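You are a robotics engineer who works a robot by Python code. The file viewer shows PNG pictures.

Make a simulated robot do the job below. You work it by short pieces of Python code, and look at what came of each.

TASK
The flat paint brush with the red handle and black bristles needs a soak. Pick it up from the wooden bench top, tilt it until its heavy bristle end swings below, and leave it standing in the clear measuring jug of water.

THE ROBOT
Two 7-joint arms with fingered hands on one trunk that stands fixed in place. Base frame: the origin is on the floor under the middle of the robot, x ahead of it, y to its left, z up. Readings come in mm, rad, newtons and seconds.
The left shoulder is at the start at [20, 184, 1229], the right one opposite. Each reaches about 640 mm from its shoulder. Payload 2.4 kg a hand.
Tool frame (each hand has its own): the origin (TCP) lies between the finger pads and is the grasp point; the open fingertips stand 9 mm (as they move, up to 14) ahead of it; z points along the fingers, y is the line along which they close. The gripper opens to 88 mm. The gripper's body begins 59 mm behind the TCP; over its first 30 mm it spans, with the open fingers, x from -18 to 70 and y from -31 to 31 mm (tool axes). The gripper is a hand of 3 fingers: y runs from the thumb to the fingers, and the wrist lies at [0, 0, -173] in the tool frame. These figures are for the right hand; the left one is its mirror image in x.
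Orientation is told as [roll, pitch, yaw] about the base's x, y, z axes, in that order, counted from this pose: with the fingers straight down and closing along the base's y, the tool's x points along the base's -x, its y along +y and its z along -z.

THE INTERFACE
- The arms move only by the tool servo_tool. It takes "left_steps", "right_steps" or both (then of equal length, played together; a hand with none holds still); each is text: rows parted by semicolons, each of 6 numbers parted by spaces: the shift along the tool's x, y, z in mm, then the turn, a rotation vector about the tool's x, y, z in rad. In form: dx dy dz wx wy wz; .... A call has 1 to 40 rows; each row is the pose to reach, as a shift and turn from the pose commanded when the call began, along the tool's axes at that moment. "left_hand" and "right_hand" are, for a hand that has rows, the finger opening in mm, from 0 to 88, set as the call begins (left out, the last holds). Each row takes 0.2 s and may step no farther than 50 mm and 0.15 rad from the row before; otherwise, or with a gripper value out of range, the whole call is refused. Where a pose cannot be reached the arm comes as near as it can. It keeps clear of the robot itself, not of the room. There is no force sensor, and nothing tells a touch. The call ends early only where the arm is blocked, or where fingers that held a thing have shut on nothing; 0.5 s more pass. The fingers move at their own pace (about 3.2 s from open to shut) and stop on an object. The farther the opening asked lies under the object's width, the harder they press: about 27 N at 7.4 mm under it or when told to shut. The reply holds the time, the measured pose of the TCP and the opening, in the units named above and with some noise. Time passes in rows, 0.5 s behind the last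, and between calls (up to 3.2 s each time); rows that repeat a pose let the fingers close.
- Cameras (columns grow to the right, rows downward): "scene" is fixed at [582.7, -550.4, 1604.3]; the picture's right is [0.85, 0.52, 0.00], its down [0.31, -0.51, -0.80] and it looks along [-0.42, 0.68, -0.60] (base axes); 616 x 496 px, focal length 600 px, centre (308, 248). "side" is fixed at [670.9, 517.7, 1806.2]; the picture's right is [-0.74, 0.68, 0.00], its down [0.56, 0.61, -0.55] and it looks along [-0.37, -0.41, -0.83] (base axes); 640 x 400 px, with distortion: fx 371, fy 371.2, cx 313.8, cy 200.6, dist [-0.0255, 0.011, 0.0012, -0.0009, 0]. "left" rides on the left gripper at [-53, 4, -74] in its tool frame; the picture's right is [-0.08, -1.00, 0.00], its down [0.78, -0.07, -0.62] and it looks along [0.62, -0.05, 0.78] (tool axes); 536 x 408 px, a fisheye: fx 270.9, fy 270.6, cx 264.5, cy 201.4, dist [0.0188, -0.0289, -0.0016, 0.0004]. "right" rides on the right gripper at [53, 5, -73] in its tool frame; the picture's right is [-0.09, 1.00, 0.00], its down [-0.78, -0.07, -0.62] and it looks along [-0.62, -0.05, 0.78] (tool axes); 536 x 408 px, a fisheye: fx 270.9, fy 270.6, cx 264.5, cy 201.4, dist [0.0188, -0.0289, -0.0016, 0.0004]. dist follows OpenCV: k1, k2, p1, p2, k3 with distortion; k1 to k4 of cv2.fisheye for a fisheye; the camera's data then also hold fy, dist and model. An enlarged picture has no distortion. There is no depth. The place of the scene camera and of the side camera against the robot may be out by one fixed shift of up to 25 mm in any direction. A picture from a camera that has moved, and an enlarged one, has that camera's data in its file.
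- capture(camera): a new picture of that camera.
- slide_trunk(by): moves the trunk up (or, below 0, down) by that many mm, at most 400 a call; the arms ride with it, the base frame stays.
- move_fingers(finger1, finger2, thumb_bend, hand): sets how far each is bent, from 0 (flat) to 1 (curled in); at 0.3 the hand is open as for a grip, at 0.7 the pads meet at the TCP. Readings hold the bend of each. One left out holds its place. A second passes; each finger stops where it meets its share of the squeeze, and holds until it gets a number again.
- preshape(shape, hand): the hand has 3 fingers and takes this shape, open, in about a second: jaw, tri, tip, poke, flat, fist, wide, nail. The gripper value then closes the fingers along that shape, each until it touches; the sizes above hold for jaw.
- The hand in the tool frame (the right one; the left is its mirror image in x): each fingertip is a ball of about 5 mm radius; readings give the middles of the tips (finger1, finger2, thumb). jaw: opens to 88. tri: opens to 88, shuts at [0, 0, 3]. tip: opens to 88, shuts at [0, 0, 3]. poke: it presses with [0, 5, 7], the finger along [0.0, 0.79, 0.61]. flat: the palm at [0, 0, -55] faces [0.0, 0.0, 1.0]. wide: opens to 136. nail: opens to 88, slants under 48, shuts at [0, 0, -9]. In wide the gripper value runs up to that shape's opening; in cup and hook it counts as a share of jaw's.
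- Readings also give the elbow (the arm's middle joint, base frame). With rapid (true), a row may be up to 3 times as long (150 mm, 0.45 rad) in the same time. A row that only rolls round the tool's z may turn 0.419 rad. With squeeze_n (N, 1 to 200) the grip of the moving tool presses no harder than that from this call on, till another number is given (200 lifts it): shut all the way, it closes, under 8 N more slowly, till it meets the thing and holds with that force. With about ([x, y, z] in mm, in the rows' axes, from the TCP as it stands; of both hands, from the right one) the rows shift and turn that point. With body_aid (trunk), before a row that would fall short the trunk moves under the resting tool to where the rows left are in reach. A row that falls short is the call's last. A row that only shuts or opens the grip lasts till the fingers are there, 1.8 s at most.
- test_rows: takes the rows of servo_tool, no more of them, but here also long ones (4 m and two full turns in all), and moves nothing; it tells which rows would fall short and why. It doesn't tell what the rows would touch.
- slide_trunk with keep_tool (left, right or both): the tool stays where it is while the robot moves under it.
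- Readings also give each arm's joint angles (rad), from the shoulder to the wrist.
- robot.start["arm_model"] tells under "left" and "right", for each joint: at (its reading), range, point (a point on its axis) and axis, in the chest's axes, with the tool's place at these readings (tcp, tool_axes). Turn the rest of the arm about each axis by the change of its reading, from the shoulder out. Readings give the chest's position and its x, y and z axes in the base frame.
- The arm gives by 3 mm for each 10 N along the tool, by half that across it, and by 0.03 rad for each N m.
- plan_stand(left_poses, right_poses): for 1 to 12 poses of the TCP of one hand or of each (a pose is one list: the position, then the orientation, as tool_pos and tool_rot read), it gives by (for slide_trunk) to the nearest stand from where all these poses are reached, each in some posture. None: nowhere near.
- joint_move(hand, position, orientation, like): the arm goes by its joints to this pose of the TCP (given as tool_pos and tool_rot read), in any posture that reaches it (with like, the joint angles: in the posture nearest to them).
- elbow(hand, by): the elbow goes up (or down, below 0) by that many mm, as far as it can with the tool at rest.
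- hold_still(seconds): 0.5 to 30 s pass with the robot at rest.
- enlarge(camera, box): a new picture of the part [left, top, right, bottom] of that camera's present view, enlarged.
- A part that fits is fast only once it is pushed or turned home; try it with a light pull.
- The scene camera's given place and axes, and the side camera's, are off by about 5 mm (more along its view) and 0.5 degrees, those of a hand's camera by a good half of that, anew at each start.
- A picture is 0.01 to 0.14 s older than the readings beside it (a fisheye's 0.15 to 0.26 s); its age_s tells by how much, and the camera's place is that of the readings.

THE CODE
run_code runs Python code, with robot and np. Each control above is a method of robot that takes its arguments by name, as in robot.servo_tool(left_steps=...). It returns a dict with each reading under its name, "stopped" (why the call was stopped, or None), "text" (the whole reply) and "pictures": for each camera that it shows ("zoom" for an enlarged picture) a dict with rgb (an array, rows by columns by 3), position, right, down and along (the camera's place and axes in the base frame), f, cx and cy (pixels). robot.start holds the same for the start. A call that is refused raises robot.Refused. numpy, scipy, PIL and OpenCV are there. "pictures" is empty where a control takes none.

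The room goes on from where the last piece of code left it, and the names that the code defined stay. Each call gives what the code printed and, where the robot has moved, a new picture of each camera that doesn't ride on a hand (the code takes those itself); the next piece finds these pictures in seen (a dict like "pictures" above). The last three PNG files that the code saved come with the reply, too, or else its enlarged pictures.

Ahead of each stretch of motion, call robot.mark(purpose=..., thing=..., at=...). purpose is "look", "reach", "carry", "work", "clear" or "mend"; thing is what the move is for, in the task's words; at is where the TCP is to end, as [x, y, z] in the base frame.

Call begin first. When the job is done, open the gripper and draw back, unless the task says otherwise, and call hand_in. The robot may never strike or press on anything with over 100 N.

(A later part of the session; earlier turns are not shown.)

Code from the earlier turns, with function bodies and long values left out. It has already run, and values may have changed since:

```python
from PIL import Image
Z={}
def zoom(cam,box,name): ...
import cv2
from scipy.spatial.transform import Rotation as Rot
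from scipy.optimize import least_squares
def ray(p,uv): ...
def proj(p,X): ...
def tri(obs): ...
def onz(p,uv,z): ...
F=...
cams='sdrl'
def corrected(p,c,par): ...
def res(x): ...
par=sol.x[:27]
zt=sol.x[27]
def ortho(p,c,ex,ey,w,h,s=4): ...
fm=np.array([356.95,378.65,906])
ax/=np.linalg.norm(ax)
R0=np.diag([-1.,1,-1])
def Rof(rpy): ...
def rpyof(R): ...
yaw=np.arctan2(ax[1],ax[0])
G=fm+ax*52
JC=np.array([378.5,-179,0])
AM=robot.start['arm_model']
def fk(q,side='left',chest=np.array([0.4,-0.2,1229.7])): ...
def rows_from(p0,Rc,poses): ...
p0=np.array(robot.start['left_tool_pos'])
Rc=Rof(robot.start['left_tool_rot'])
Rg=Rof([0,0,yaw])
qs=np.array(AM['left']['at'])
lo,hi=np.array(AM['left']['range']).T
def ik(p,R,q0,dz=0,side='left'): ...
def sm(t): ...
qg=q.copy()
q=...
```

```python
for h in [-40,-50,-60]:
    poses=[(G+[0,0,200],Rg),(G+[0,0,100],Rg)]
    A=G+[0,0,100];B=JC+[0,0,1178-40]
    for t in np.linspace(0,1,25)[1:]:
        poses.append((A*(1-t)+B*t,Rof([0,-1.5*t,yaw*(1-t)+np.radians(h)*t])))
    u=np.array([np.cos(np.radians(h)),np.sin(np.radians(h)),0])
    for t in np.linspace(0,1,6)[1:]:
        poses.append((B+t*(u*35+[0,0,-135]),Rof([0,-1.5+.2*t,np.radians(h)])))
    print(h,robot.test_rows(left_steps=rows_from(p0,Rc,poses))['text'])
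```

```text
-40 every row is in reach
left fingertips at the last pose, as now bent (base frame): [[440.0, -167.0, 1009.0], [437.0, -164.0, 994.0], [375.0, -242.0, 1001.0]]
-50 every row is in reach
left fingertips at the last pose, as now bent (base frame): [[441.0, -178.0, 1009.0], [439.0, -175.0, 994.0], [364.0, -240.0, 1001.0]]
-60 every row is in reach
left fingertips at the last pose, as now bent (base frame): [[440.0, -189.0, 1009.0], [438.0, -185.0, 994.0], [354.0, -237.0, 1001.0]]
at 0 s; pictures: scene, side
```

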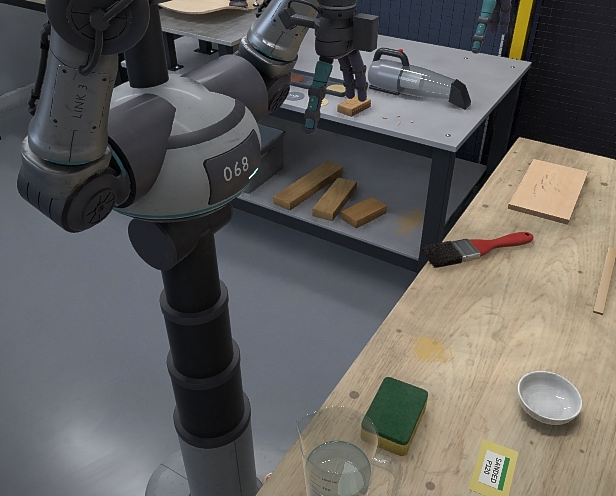

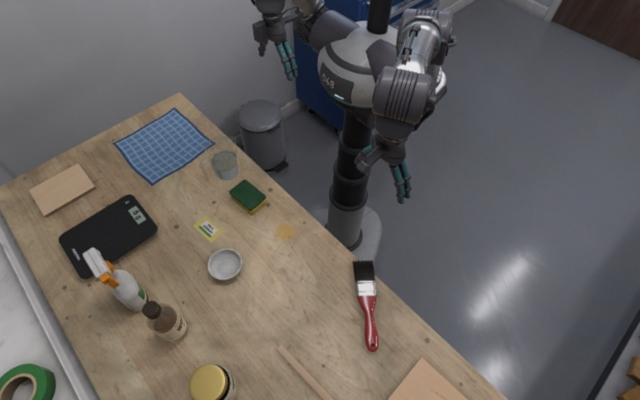

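```python
robot.mark(purpose='reach',thing='flat paint brush with the red handle',at=[float(v) for v in G])
r=robot.slide_trunk(by=-100);print(r['text'])
p1=np.array(r['left_tool_pos']);R1=Rof(r['left_tool_rot'])
T=G+[0,0,55];n=13
poses=[]
for i in range(1,n+1):
    t=i/n;s=sm(t);s2=sm(t*1.1)
    p=p1+(T-p1)*np.array([s2,s2,s])
    poses.append((p,Rof([0,0,yaw*s2])))
r=robot.servo_tool(left_steps=rows_from(p1,R1,poses),left_hand=42);print(r['text'])
cmd=poses[-1]
p=robot.capture(camera='left')['pictures']['left'];Z['left1']=p
Image.fromarray(p['rgb']).resize((1072,816)).save('left1.png')
```

```text
time: 1.8
left_tool_pos: [333.8, 319.1, 1211.6]
left_tool_rot: [0.0, 0.001, -0.001]
left_opening: 88.0
left_shape: jaw
left_bend: [0.3, 0.3, 0.3]
left_fingertips: [[-7.5, 48.2, 2.4], [8.2, 49.5, 3.2], [-0.2, -49.9, 3.5]]
left_joint angles: [2.707, 0.101, -0.503, 1.026, 0.124, -1.686, 1.087]
left_elbow: [140.3, 220.2, 1337.2]
right_tool_pos: [275.2, -19.5, 1218.3]
right_tool_rot: [0.0, 0.0, 0.002]
right_opening: 88.1
right_shape: jaw
right_bend: [0.3, 0.3, 0.3]
right_fingertips: [[8.1, 48.1, 4.2], [-8.2, 49.0, 4.2], [-0.5, -49.6, 3.4]]
right_joint angles: [2.803, 0.019, 0.843, 1.271, -0.265, -1.651, -0.782]
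right_elbow: [115.7, -169.8, 1349.7]
trunk travel left (down, up): [-342.0, 488.0]
chest position: [0.7, -0.1, 1128.3]
chest axes: [[1.0, 0.0, -0.0002], [0.0, 1.0, 0.0], [0.0002, 0.0, 1.0]]
time: 4.6
left_tool_pos: [390.6, 417.6, 966.3]
left_tool_rot: [-0.001, 0.001, 0.874]
left_opening: 41.6
left_shape: jaw
left_bend: [0.51, 0.51, 0.52]
left_fingertips: [[-8.5, 26.1, 4.4], [8.3, 25.2, 3.9], [0.0, -26.7, 2.7]]
left_joint angles: [2.019, 0.37, -0.565, 0.874, 0.391, -1.171, 1.714]
left_elbow: [226.2, 284.9, 1205.9]
right_tool_pos: [275.4, -19.4, 1217.8]
right_tool_rot: [0.0, 0.0, 0.002]
right_opening: 88.1
right_shape: jaw
right_bend: [0.3, 0.3, 0.3]
right_fingertips: [[8.1, 48.1, 4.2], [-8.2, 49.0, 4.2], [-0.5, -49.6, 3.4]]
right_joint angles: [2.803, 0.019, 0.843, 1.272, -0.265, -1.649, -0.782]
right_elbow: [115.7, -169.8, 1349.7]
left joints allow a turn about the tool's z of: [5.236, -1.396]
trunk travel left (down, up): [-342.0, 488.0]
chest position: [0.8, -0.0, 1128.3]
chest axes: [[1.0, 0.0, -0.0003], [0.0, 1.0, -0.0001], [0.0003, 0.0001, 1.0]]
at 5 s; pictures: scene, side, left1.png
```

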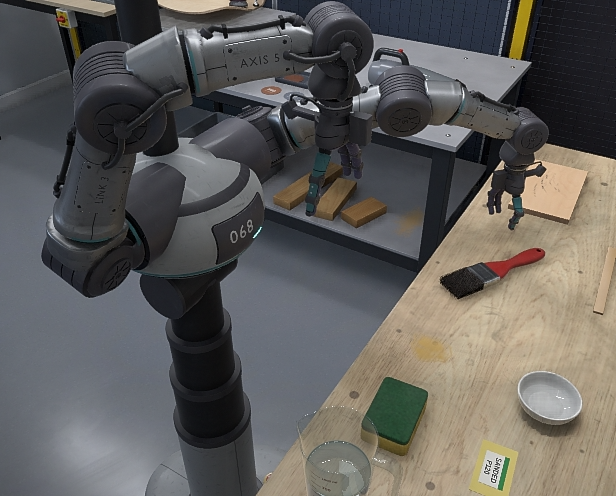

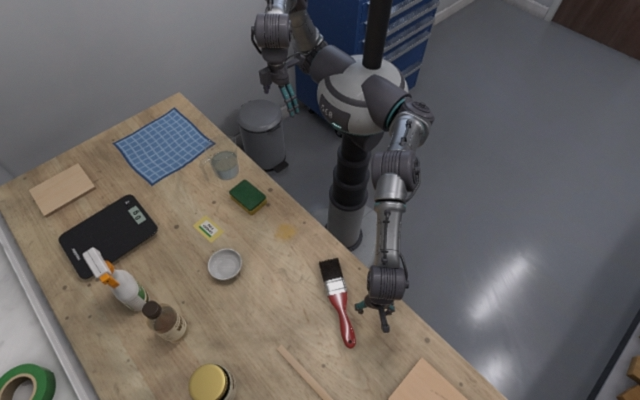

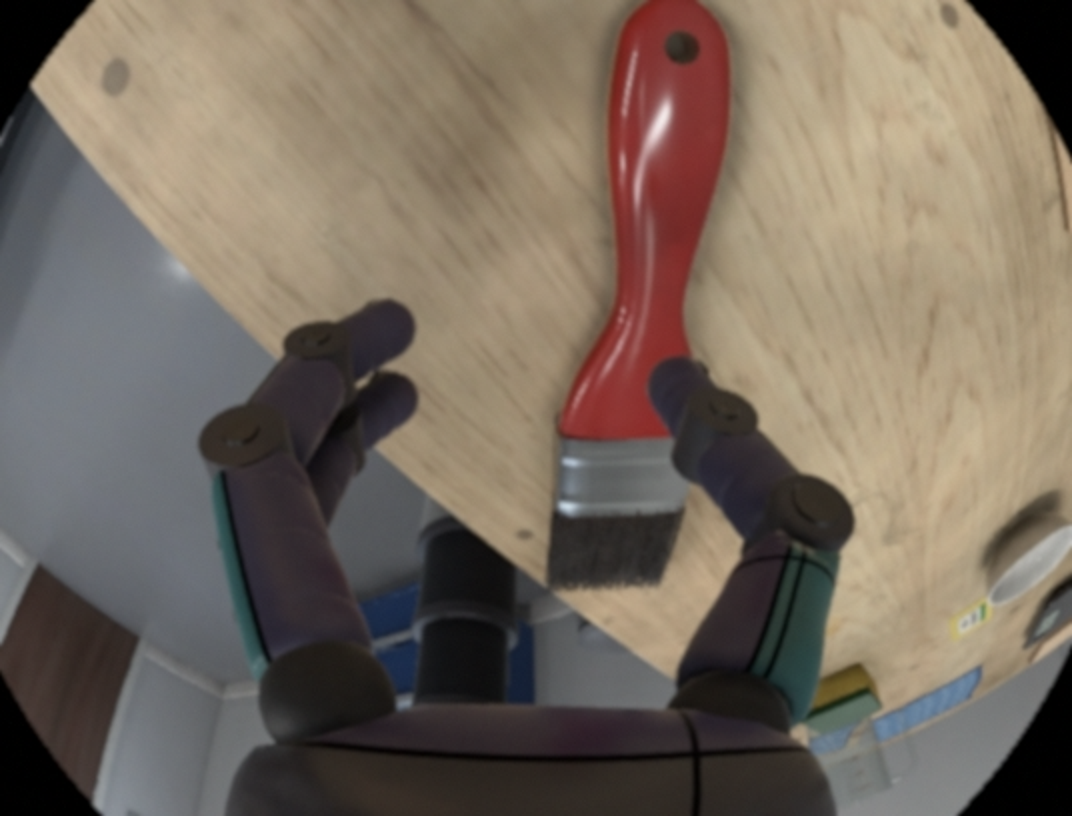

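```python
zoom('scene',[425,220,555,320],'sb2')
zoom('side',[290,250,395,360],'db2')
zoom('left',[200,0,440,305],'lb2')
```

```text
sb2 (496, 616, 3) {'position': array([ 582.7, -550.4, 1604.3]), 'right': array([0.853, 0.521, 0.   ]), 'down': array([ 0.313, -0.513, -0.799]), 'along': array([-0.417,  0.682, -0.601]), 'f': 2841.4, 'cx': -554.4, 'cy': 143.8, 'age_s': 0.047}
db2 (397, 640, 3) {'position': array([ 670.9,  517.7, 1806.2]), 'right': array([-0.737,  0.676,  0.   ]), 'down': array([ 0.563,  0.614, -0.553]), 'along': array([-0.373, -0.408, -0.833]), 'f': 1330.8, 'cx': 216.1, 'cy': -177.1, 'age_s': 0.025}
lb2 (536, 536, 3) {'position': array([ 420.3,  463. , 1040.1]), 'right': array([ 0.818, -0.575, -0.001]), 'down': array([-0.45 , -0.64 ,  0.622]), 'along': array([-0.359, -0.509, -0.783]), 'f': 325.9, 'cx': 151.2, 'cy': 380.8, 'age_s': 0.229}
at 5 s; pictures: sb2.png, db2.png, lb2.png
```

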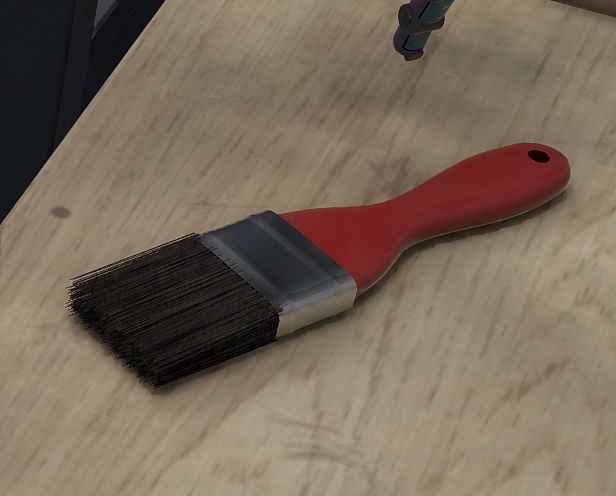

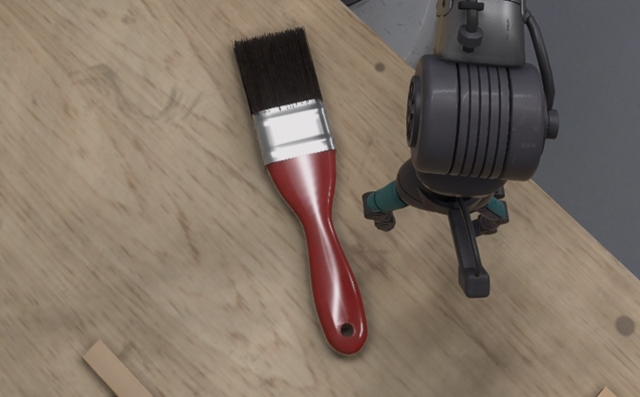

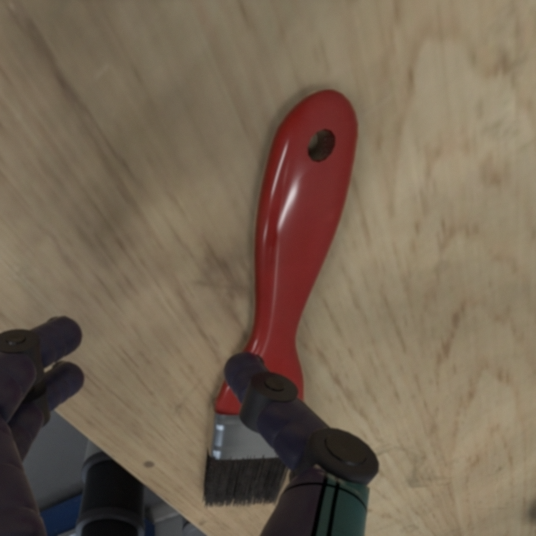

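```python
zoom('left',[30,10,110,80],'lk2')
def pin(p,uv):
    K=np.array([[p['f'],0,p['cx']],[0,p['fy'],p['cy']],[0,0,1]])
    n=cv2.fisheye.undistortPoints(np.array([[uv]],float),K,np.array(p['dist'],float))[0,0]
    return (p['cx']+p['f']*n[0],p['cy']+p['fy']*n[1])
hf=lambda u,v:((u-.5)/2,(v-.5)/2)
F['hole2']=dict(sb2=(538.5,156),db2=(347,330),lb2=(321,145))
F['T_knot13']=dict(sb2=(60.5,212.5),db2=(379.5,67),lb2=(149,464.5))
F['T_knot1']['left1']=pin(Z['left1'],hf(116,77))
F['fer2a']=dict(sb2=(271,210),db2=(333,150),lb2=(214,413))
F['fer2b']=dict(sb2=(356,285),db2=(266,165))
names=list(F);X0=np.array([tri(F[n])[0] for n in names])
Rl={'0':Rof(robot.start['left_tool_rot']),'1':Rof(r['left_tool_rot'])}
stage={'left1':'1','lb2':'1','lk2':'1'}
def corr(k,par):
    p=Z[k];c=k[0];i=cams.index(c)
    dp=par[3+6*i:6+6*i].copy(); dr=par[6+6*i:9+6*i]
    if c in 'sd': dp=dp+par[:3]
    if k in stage:
        M=Rl[stage[k]]@Rl['0'].T;dp=M@dp;dr=M@dr
    R=Rot.from_rotvec(dr).as_matrix()
    q=dict(p);q['position']=p['position']+dp
    for a in ['right','down','along']: q[a]=R@p[a]
    return q
def res(x):
    par=x[:27]; zt=x[27]; X=x[28:].reshape(-1,3)
    r=list(par[:3]/15)
    for i,c in enumerate(cams):
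        s=1 if c in 'sd' else .55
        r+=list(par[3+6*i:6+6*i]/(3.5*s))+list(par[6+6*i:9+6*i]/(0.0055*s))
    cc={k:corr(k,par) for k in Z}
    for n,P in zip(names,X):
        for k,uv in F[n].items():
            r+=list((proj(cc[k],P)-uv)/(2.5 if n.startswith('fer') else 1.0)/(2 if k in stage else 1))
        if n.startswith('T_'): r.append((P[2]-zt)/0.4)
    for P,k,uv,s in known: r+=list((proj(cc[k],P)-uv)/s)
    return np.array(r)
pt=np.array(r['left_tool_pos'])
tips=[pt+Rl['1']@np.array(t) for t in ([-8,25.7,3.5],[8,25.7,3.5],[0,-26.6,3.2])]
known=[(tips[0],'left1',pin(Z['left1'],hf(386,327)),2.5),(tips[1],'left1',pin(Z['left1'],hf(392,397)),2.5),(tips[2],'left1',pin(Z['left1'],hf(676,386)),2.5)]
sol=least_squares(res,np.r_[par,zt,X0.ravel()],x_scale='jac',loss='soft_l1',f_scale=2)
par=sol.x[:27];zt=sol.x[27]
print(par[:3]);print(par[3:].reshape(4,6));print('zt',zt,sol.cost,sol.fun[-6:])
C=np.linalg.inv(sol.jac.T@sol.jac);sd=np.sqrt(np.diag(C));print('sd',sd[27:34])
PT=dict(zip(names,sol.x[28:].reshape(-1,3)))
for n in ['hole','hole2','T_knot13','T_knot1','fer2a','fer2b']: print(n,PT[n],[np.round(proj(corr(k,par),PT[n])-uv,1).tolist() for k,uv in F[n].items()])
ZC={k:corr(k,par) for k in Z}
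print('thumb in sb2',proj(ZC['sb2'],tips[2]),'db2',proj(ZC['db2'],tips[2]))
fm=(PT['fer2a']+PT['fer2b'])/2;fm[2]=zt+8;hole=PT['hole2'].copy();hole[2]=zt+8
ax=(hole-fm);ax/=np.linalg.norm(ax);print(ax,np.degrees(np.arctan2(ax[1],ax[0])))
ay=np.array([ax[1],-ax[0],0])
ims=[]
for k in ['lb2','db2','sb2']:
    im=ortho(ZC[k],fm+ax*20,ax,ay,260,80).copy()
    for t in range(-110,151,10):
        x=int((t-20+130)*4); cv2.line(im,(x,0),(x,8),(255,255,255),1); 
        if t%20==0: cv2.putText(im,str(t),(x-10,22),0,.4,(255,255,255))
    cv2.line(im,(0,160),(1040,160),(0,255,0),1)
    ims.append(im)
Image.fromarray(np.vstack(ims)).save('o.png')
```

```text
lk2 (536, 536, 3) {'position': array([ 420.3,  463. , 1040.1]), 'right': array([ 0.818, -0.575, -0.001]), 'down': array([-0.45 , -0.64 ,  0.622]), 'along': array([-0.359, -0.509, -0.783]), 'f': 335.6, 'cx': 719.5, 'cy': 719.5, 'age_s': 0.229}
[-13.568   1.405 -14.857]
[[-2.778  1.153 -4.098 -0.004  0.003  0.003]
 [ 1.985 -1.074  3.071 -0.002 -0.001 -0.001]
 [-1.522 -1.801  0.944 -0.003  0.     0.001]
 [ 1.447 -1.077  1.245 -0.    -0.003  0.001]]
zt 897.8539282228111 21.99917962606478 [ 0.128 -0.028  0.086  0.706  0.177  0.134]
sd [1.457 0.806 0.824 1.582 1.054 1.321 2.023]
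hole [431.847 466.264 911.708] [[0.2, -0.1], [-0.1, 0.2], [-0.1, 0.2], [0.1, 0.3]]
hole2 [464.048 426.794 911.035] [[-0.1, 0.0], [0.4, 0.7], [0.9, 1.3]]
T_knot13 [313.319 313.129 897.871] [[0.2, -0.0], [-0.3, -0.8], [-1.7, -2.7]]
T_knot1 [326.407 544.427 897.783] [[0.5, -0.0], [0.0, -0.3], [-0.3, -0.5], [0.7, -0.2], [-2.0, 0.0]]
fer2a [385.974 338.222 912.035] [[-0.9, -0.1], [1.6, 0.2], [14.8, -2.0]]
fer2b [427.185 313.548 910.269] [[0.0, 0.0], [0.0, -0.0]]
thumb in sb2 [410.239  39.244] db2 [383.328 218.996]
[0.495 0.869 0.   ] 60.33808045774381
at 5 s; pictures: lk2.png, o.png
```

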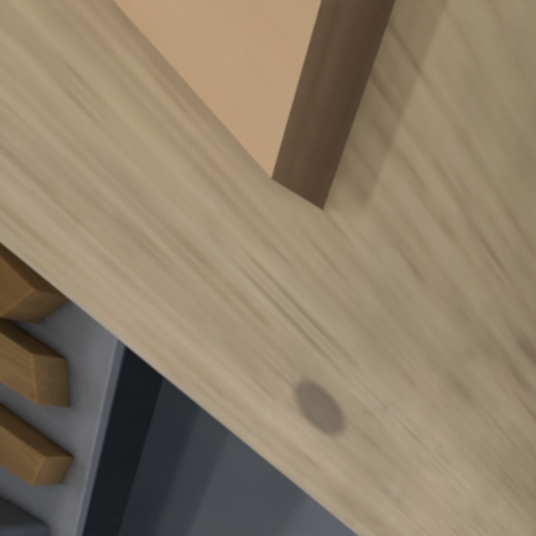

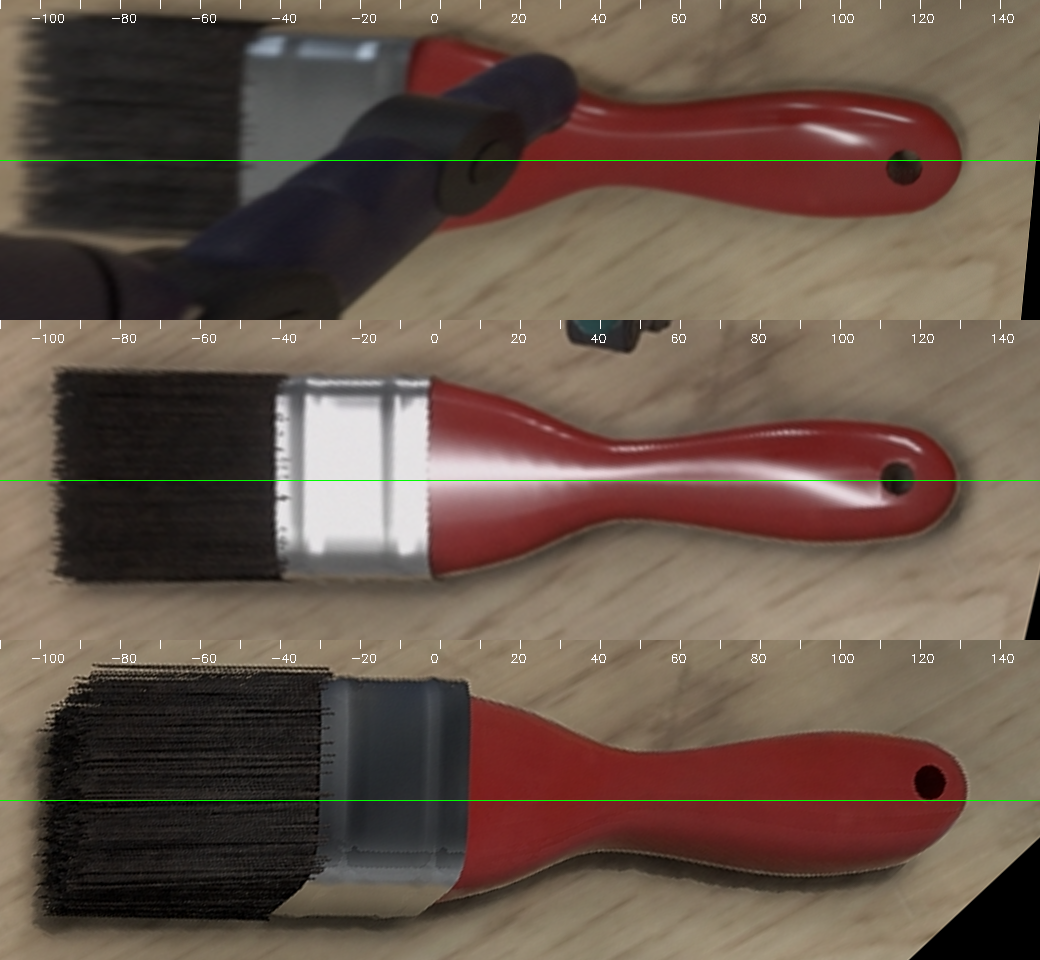

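```python
zoom('side',[290,250,395,360],'db3')
zoom('left',[150,0,440,305],'lb3');stage['lb3']='1'
rr_=robot.capture(camera='left');print(rr_['text'][:300])
p=rr_['pictures']['left'];Z['left2']=p;stage['left2']='1'
Image.fromarray(p['rgb']).resize((1072,816)).save('left2.png')
ZC={k:corr(k,par) for k in Z}
ims=[]
c=fm+ax*20;c[2]=zt
for k in ['lb2','lb3','db3']:
    im=ortho(ZC[k],c,ax,ay,300,150,3).copy()
    cv2.line(im,(0,225),(1040,225),(0,255,0),1)
    ims.append(im)
Image.fromarray(np.vstack(ims)).save('o.png')
```

```text
db3 (397, 640, 3) {'position': array([ 670.9,  517.7, 1806.2]), 'right': array([-0.737,  0.676,  0.   ]), 'down': array([ 0.563,  0.614, -0.553]), 'along': array([-0.373, -0.408, -0.833]), 'f': 1330.8, 'cx': 216.1, 'cy': -177.1, 'age_s': 0.025}
lb3 (536, 536, 3) {'position': array([ 420.3,  463. , 1040.1]), 'right': array([ 0.818, -0.575, -0.001]), 'down': array([-0.45 , -0.64 ,  0.622]), 'along': array([-0.359, -0.509, -0.783]), 'f': 325.9, 'cx': 195.1, 'cy': 380.8, 'age_s': 0.229}
taken
at 5 s; pictures: lb3.png, left2.png, o.png
```

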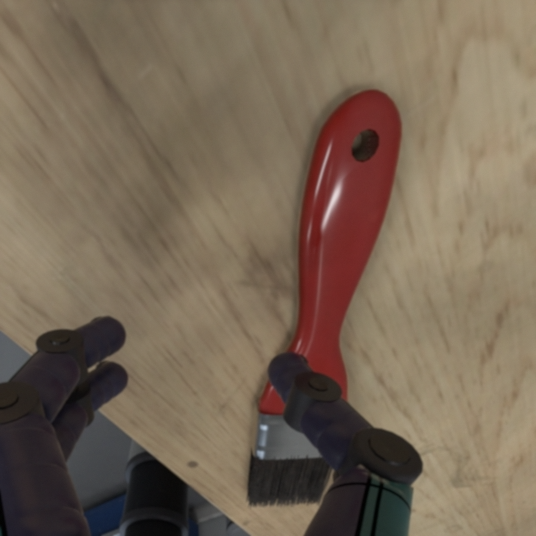

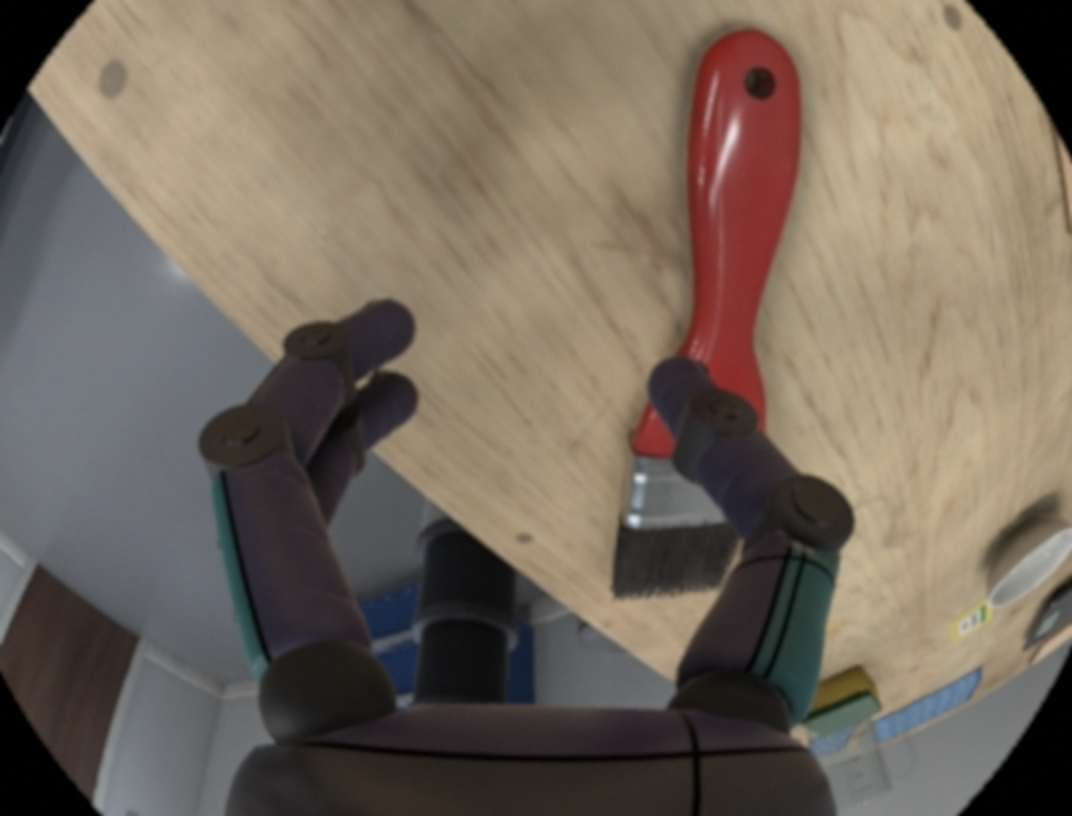

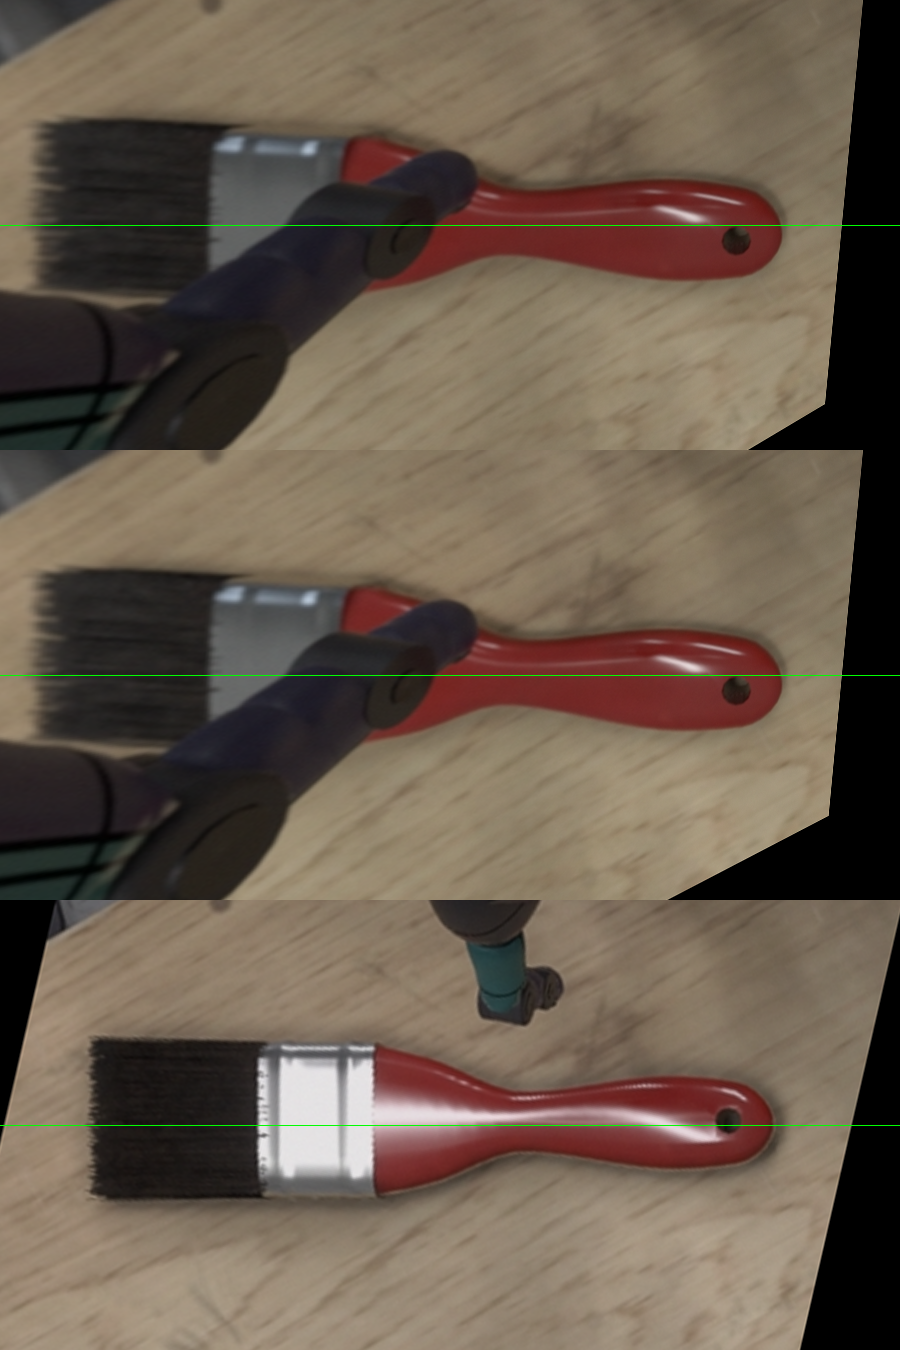

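```python
r=robot.hold_still(seconds=0.8);print(r['time'],r['left_tool_pos'],r['left_tool_rot'])
zoom('scene',[425,220,555,320],'sb4')
zoom('side',[290,250,395,360],'db4')
zoom('left',[200,0,440,305],'lb4');stage['lb4']='1'
```

```text
5.6 [390.6, 417.6, 966.6] [0.0, 0.002, 0.872]
sb4 (496, 616, 3) {'position': array([ 582.7, -550.4, 1604.3]), 'right': array([0.853, 0.521, 0.   ]), 'down': array([ 0.313, -0.513, -0.799]), 'along': array([-0.417,  0.682, -0.601]), 'f': 2841.4, 'cx': -554.4, 'cy': 143.8, 'age_s': 0.046}
db4 (397, 640, 3) {'position': array([ 670.9,  517.7, 1806.2]), 'right': array([-0.737,  0.676,  0.   ]), 'down': array([ 0.563,  0.614, -0.553]), 'along': array([-0.373, -0.408, -0.833]), 'f': 1330.8, 'cx': 216.1, 'cy': -177.1, 'age_s': 0.024}
lb4 (536, 536, 3) {'position': array([ 420.3,  462.9, 1040.3]), 'right': array([ 0.818, -0.576, -0.001]), 'down': array([-0.45 , -0.64 ,  0.622]), 'along': array([-0.359, -0.508, -0.783]), 'f': 325.9, 'cx': 151.2, 'cy': 380.8, 'age_s': 0.227}
at 6 s; pictures: scene, side, sb4.png, db4.png, lb4.png
```

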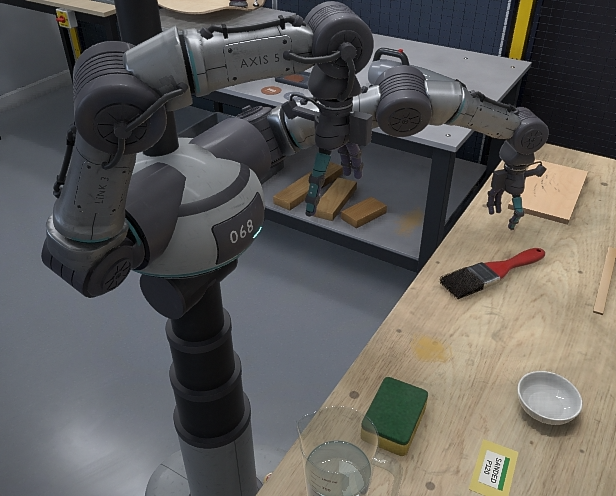

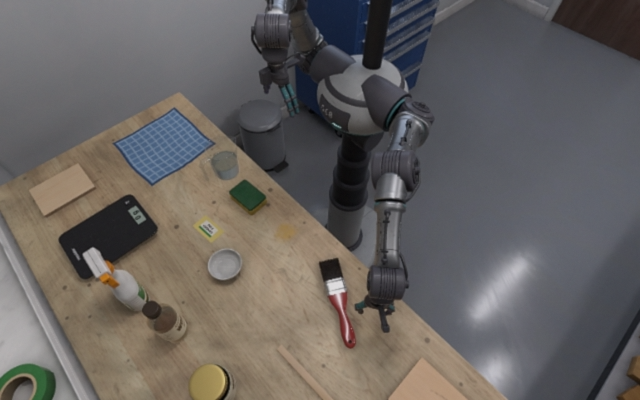

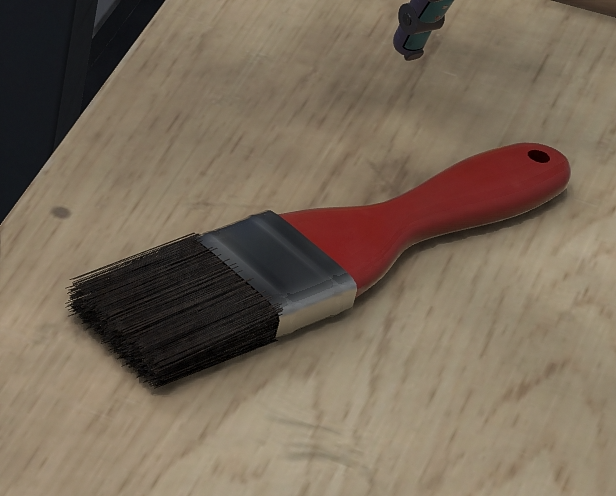

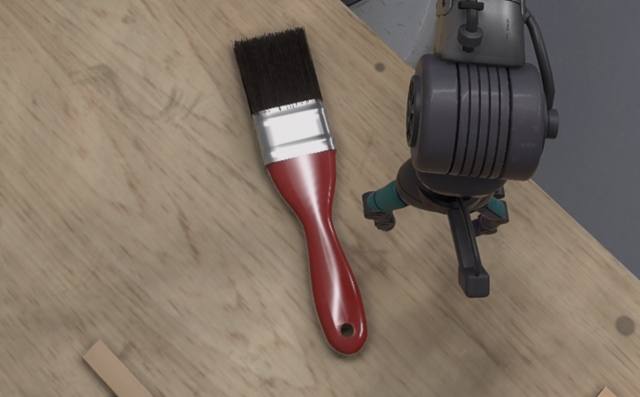

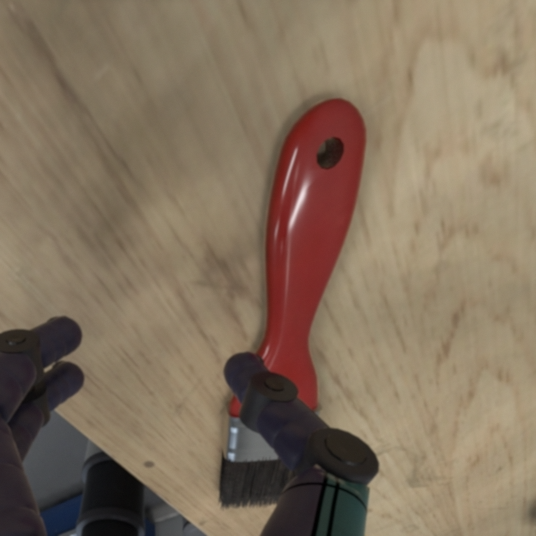

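```python
zoom('left',[30,10,110,80],'lk4');stage['lk4']='1'
F['hole2']=dict(sb4=(538.5,156),db4=(347,330),lb4=(330,153))
F['T_knot13']=dict(sb4=(60.5,212.5),db4=(379.5,67),lb4=(149,464.5))
F['T_knot1'].pop('left1');F['T_knot1']['lk2']=(319,407)
F['ply1']['lk2']=(272,179)
F['T_ply1b']=dict(lk2=(323.5,209),lb=(50.5,218.5),sp=(127.5,354.5))
F['fer2a']=dict(sb4=(271,210),db4=(333,150))
names=list(F);X0=np.array([tri(F[n])[0] for n in names])
sol=least_squares(res,np.r_[par,zt,X0.ravel()],x_scale='jac',loss='soft_l1',f_scale=2)
par=sol.x[:27];zt=sol.x[27]
print(par[:3]);print(par[3:].reshape(4,6));print('zt',zt,sol.cost,sol.fun[-6:])
C=np.linalg.inv(sol.jac.T@sol.jac);sd=np.sqrt(np.diag(C));print('sd',sd[27:34])
PT=dict(zip(names,sol.x[28:].reshape(-1,3)))
for n in ['hole','hole2','T_knot13','T_knot1','ply1','T_ply1b','fer2a','fer2b']: print(n,PT[n],[np.round(proj(corr(k,par),PT[n])-uv,1).tolist() for k,uv in F[n].items()])
ZC={k:corr(k,par) for k in Z}
print('thumb in sb2',proj(ZC['sb2'],tips[2]),'db2',proj(ZC['db2'],tips[2]))
fm=(PT['fer2a']+PT['fer2b'])/2;fm[2]=zt+8;hole=PT['hole2'].copy();hole[2]=zt+8
ax=(hole-fm);ax/=np.linalg.norm(ax);print(fm,ax,np.degrees(np.arctan2(ax[1],ax[0])))
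ay=np.array([ax[1],-ax[0],0])
ims=[]
for k in ['lb4','db4','sb4']:
    im=ortho(ZC[k],fm+ax*20,ax,ay,260,80).copy()
    a=im.astype(int);m=(a[...,0]>1.7*a[...,1])
    print(k,[(s,(np.nonzero(m[:,(s+110)*4])[0][[0,-1]]/4-40).tolist()) for s in [36,40,44,48,52,56,60,70,97]])
    for t in range(-110,151,10):
        x=int((t-20+130)*4); cv2.line(im,(x,0),(x,8),(255,255,255),1); 
        if t%20==0: cv2.putText(im,str(t),(x-10,22),0,.4,(255,255,255))
    cv2.line(im,(0,160),(1040,160),(0,255,0),1)
    ims.append(im)
Image.fromarray(np.vstack(ims)).save('o.png')
```

```text
lk4 (536, 536, 3) {'position': array([ 420.3,  462.9, 1040.3]), 'right': array([ 0.818, -0.576, -0.001]), 'down': array([-0.45 , -0.64 ,  0.622]), 'along': array([-0.359, -0.508, -0.783]), 'f': 335.6, 'cx': 719.5, 'cy': 719.5, 'age_s': 0.227}
[-14.232   1.725 -15.725]
[[-2.982  3.62  -3.889 -0.003  0.003  0.003]
 [ 2.137 -3.488  2.852 -0.001 -0.001 -0.002]
 [-0.79  -1.207  1.06  -0.002 -0.     0.001]
 [ 1.187 -0.861  1.154 -0.001 -0.005  0.001]]
zt 900.3252311598923 18.183859995407065 [ 0.287 -0.035  0.234  0.75   0.458  0.115]
sd [1.366 0.669 0.768 1.472 0.991 1.275 1.945]
hole [432.163 465.224 914.451] [[0.1, -0.1], [0.1, 0.2], [-0.2, 0.3], [0.1, 0.2]]
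hole2 [464.345 424.946 914.495] [[-0.1, -0.1], [-0.6, -0.6], [-0.6, -1.5]]
T_knot13 [314.027 313.102 900.275] [[0.3, 0.0], [0.1, -0.5], [-0.5, -0.0]]
T_knot1 [327.205 543.524 900.36 ] [[0.6, -0.0], [0.6, 0.3], [-0.2, -0.4], [-0.1, 0.1], [0.4, 1.3]]
ply1 [369.683 557.004 912.142] [[-0.6, 0.1], [0.3, 0.9], [-0.6, -0.1], [0.4, 0.2]]
T_ply1b [369.768 557.223 900.303] [[-1.2, -0.0], [0.7, -0.6], [-0.3, 0.1]]
fer2a [387.051 336.996 915.304] [[0.2, 0.1], [0.3, -0.3]]
fer2b [427.501 313.134 912.945] [[0.0, 0.0], [0.1, -0.0]]
thumb in sb2 [408.51   43.287] db2 [384.389 220.692]
[407.276 325.065 908.325] [0.496 0.868 0.   ] 60.25761324436712
lb4 [(36, [-12.75, 11.0]), (40, [-11.25, 10.0]), (44, [-10.25, 9.75]), (48, [-10.0, 9.75]), (52, [-10.25, 10.0]), (56, [-10.5, 10.5]), (60, [-11.0, 11.0]), (70, [-12.5, 12.75]), (97, [-15.0, 15.5])]
db4 [(36, [-12.5, 11.0]), (40, [-11.25, 10.0]), (44, [-10.5, 9.0]), (48, [-10.25, 9.0]), (52, [-10.5, 9.0]), (56, [-10.75, 9.5]), (60, [-11.25, 10.0]), (70, [-12.75, 11.5]), (97, [-15.5, 14.5])]
sb4 [(36, [-16.25, 10.75]), (40, [-14.75, 9.75]), (44, [-13.5, 9.75]), (48, [-12.75, 10.25]), (52, [-12.5, 11.5]), (56, [-12.5, 12.0]), (60, [-12.75, 12.5]), (70, [-14.25, 14.75]), (97, [-17.5, 16.0])]
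at 6 s; pictures: lk4.png, o.png
```

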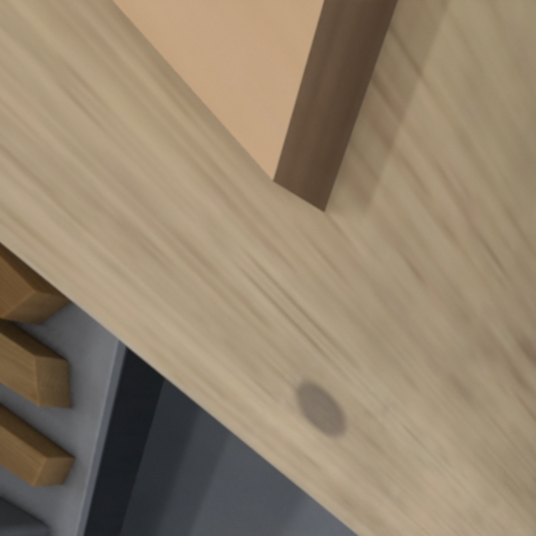

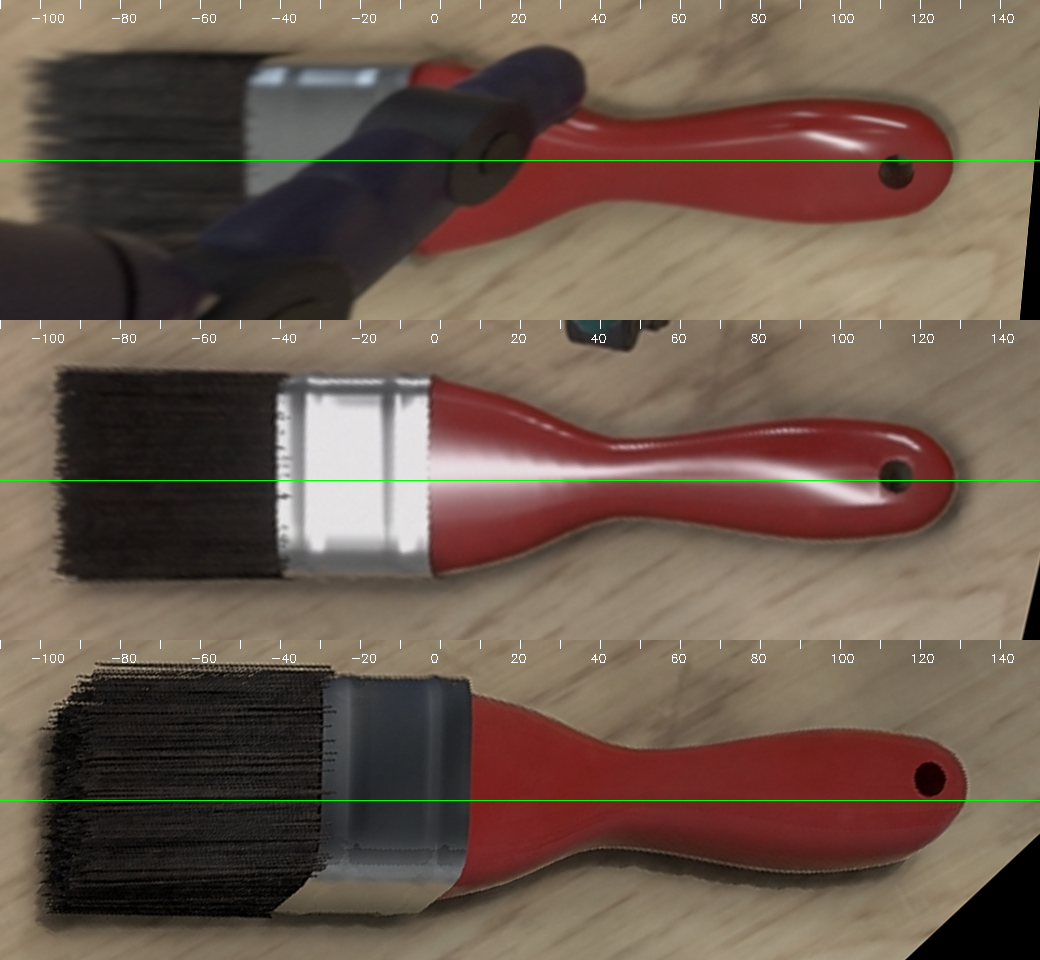

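```python
yaw1=yaw;yaw=np.arctan2(ax[1],ax[0])
G=fm+ax*50;G[2]=911;print(G)
p1,R1=cmd;n=10;poses=[]
for i in range(1,n+1):
    t=i/n;s2=sm(t/0.62);s=sm((t-0.2)/0.8)
    poses.append((p1+(G-p1)*np.array([s2,s2,s]),Rof([0,0,yaw1+(yaw-yaw1)*s2])))
    print(poses[-1][0]-G)
rows=rows_from(p1,R1,poses)
tr=robot.test_rows(left_steps=rows)['text'];print(tr)
if tr.startswith('every row'):
    robot.mark(purpose='reach',thing='flat paint brush with the red handle',at=[float(v) for v in G])
    r=robot.servo_tool(left_steps=rows);print(r['text']);cmd=poses[-1]
    zoom('scene',[455,220,555,300],'sb5')
    p=robot.capture(camera='left')['pictures']['left']
    Image.fromarray(p['rgb']).resize((1072,816)).save('left3.png')
```

```text
[432.081 368.478 911.   ]
[-38.753  46.482  55.   ]
[-31.447  37.719  55.   ]
[-21.834  26.189  52.637]
[-12.012  14.408  46.406]
[-4.077  4.89  37.598]
[-0.127  0.153 27.5  ]
[ 0.     0.    17.402]
[0.    0.    8.594]
[0.    0.    2.363]
[0. 0. 0.]
every row is in reach
left fingertips at the last pose, as now bent (base frame): [[413.0, 388.0, 907.0], [405.0, 374.0, 907.0], [455.0, 355.0, 908.0]]
time: 7.8
left_tool_pos: [433.3, 368.5, 911.2]
left_tool_rot: [0.0, -0.006, 1.053]
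left_opening: 41.6
left_shape: jaw
left_bend: [0.51, 0.51, 0.52]
left_fingertips: [[-8.5, 26.1, 4.4], [8.3, 25.2, 3.9], [0.0, -26.7, 2.7]]
left_joint angles: [1.754, 0.283, -0.503, 0.639, 0.482, -1.169, 2.053]
left_elbow: [246.7, 262.8, 1145.1]
right_tool_pos: [275.4, -19.4, 1217.8]
right_tool_rot: [0.0, 0.0, 0.002]
right_opening: 88.1
right_shape: jaw
right_bend: [0.3, 0.3, 0.3]
right_fingertips: [[8.1, 48.1, 4.2], [-8.2, 49.0, 4.2], [-0.5, -49.6, 3.4]]
right_joint angles: [2.803, 0.019, 0.843, 1.272, -0.265, -1.649, -0.782]
right_elbow: [115.7, -169.8, 1349.7]
left joints allow a turn about the tool's z of: [5.411, -1.047]
trunk travel left (down, up): [-342.0, 488.0]
chest position: [0.8, 0.1, 1128.3]
chest axes: [[1.0, 0.0, -0.0003], [0.0, 1.0, -0.0001], [0.0003, 0.0001, 1.0]]
sb5 (496, 616, 3) {'position': array([ 582.7, -550.4, 1604.3]), 'right': array([0.853, 0.521, 0.   ]), 'down': array([ 0.313, -0.513, -0.799]), 'along': array([-0.417,  0.682, -0.601]), 'f': 3693.8, 'cx': -905.5, 'cy': 174.1, 'age_s': 0.048}
at 8 s; pictures: scene, side, sb5.png, left3.png
```

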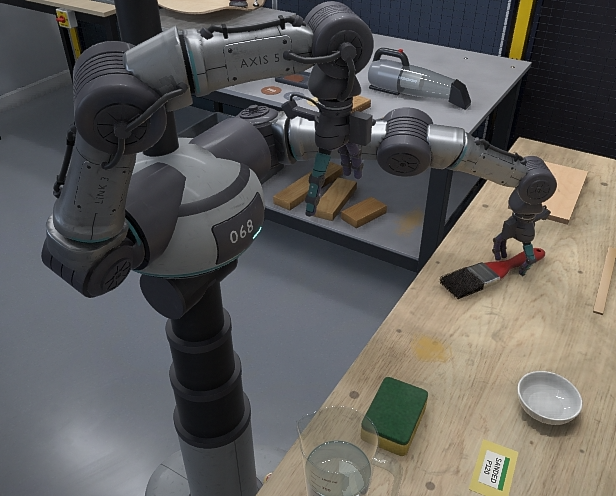

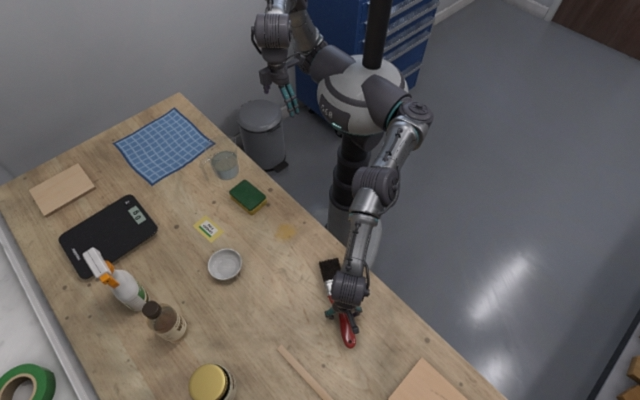

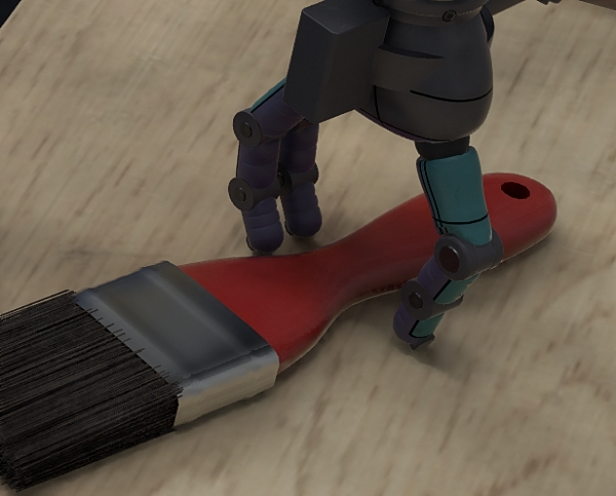

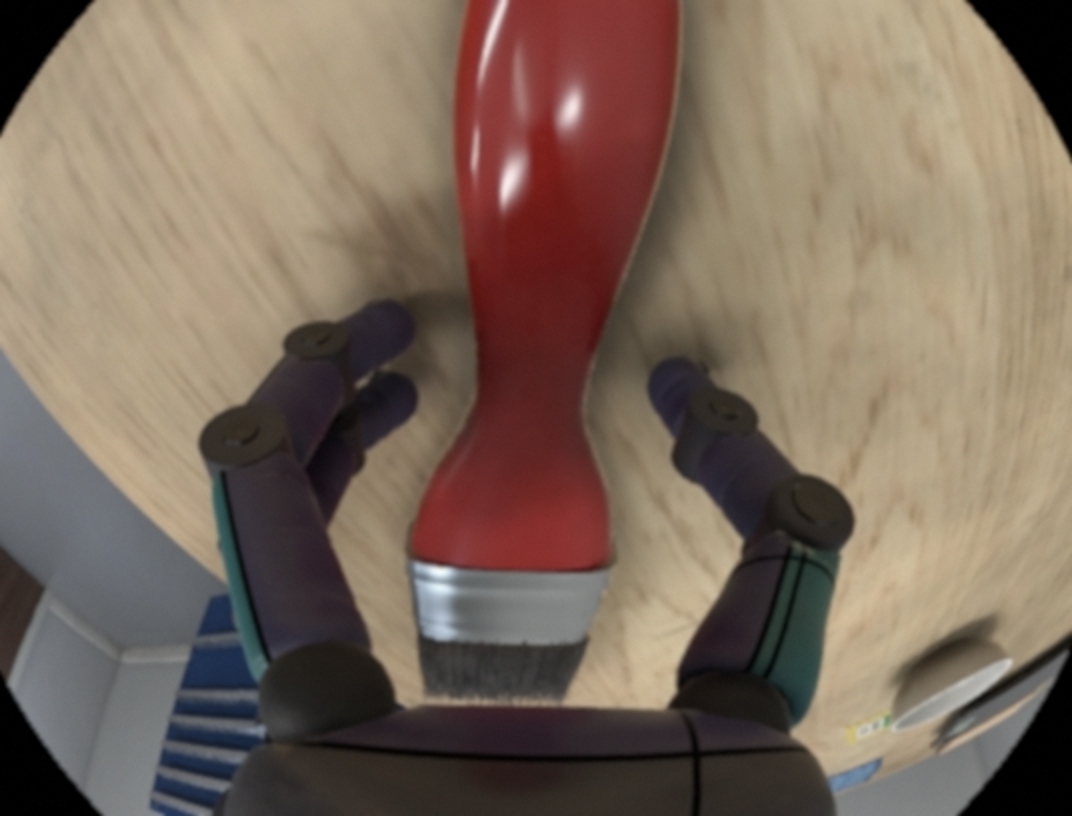

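```python
r=robot.servo_tool(left_steps='0 0 0 0 0 0',left_hand=0);print(r['text'][:420])
zoom('scene',[455,220,555,300],'sb6')
p=robot.capture(camera='left')['pictures']['left'];Z['left4']=p
Image.fromarray(p['rgb']).resize((1072,816)).save('left4.png')
```

```text
time: 9.5
left_tool_pos: [433.3, 368.5, 911.3]
left_tool_rot: [0.0, -0.006, 1.053]
left_opening: 16.6
left_shape: jaw
left_bend: [0.61, 0.62, 0.63]
left_fingertips: [[-8.7, 15.2, 4.3], [7.5, 14.7, 2.9], [0.5, -13.5, 1.7]]
left_joint angles: [1.754, 0.281, -0.504, 0.639, 0.482, -1.168, 2.053]
left_elbow: [246.7, 262.8, 1145.1]
right_tool_pos: [275.4, -19.4, 1217.8]
right_tool_rot: [0.0, 0.0, 0.002]
right_opening: 88.1
sb6 (496, 616, 3) {'position': array([ 582.7, -550.4, 1604.3]), 'right': array([0.853, 0.521, 0.   ]), 'down': array([ 0.313, -0.513, -0.799]), 'along': array([-0.417,  0.682, -0.601]), 'f': 3693.8, 'cx': -905.5, 'cy': 174.1, 'age_s': 0.046}
at 10 s; pictures: scene, side, sb6.png, left4.png
```

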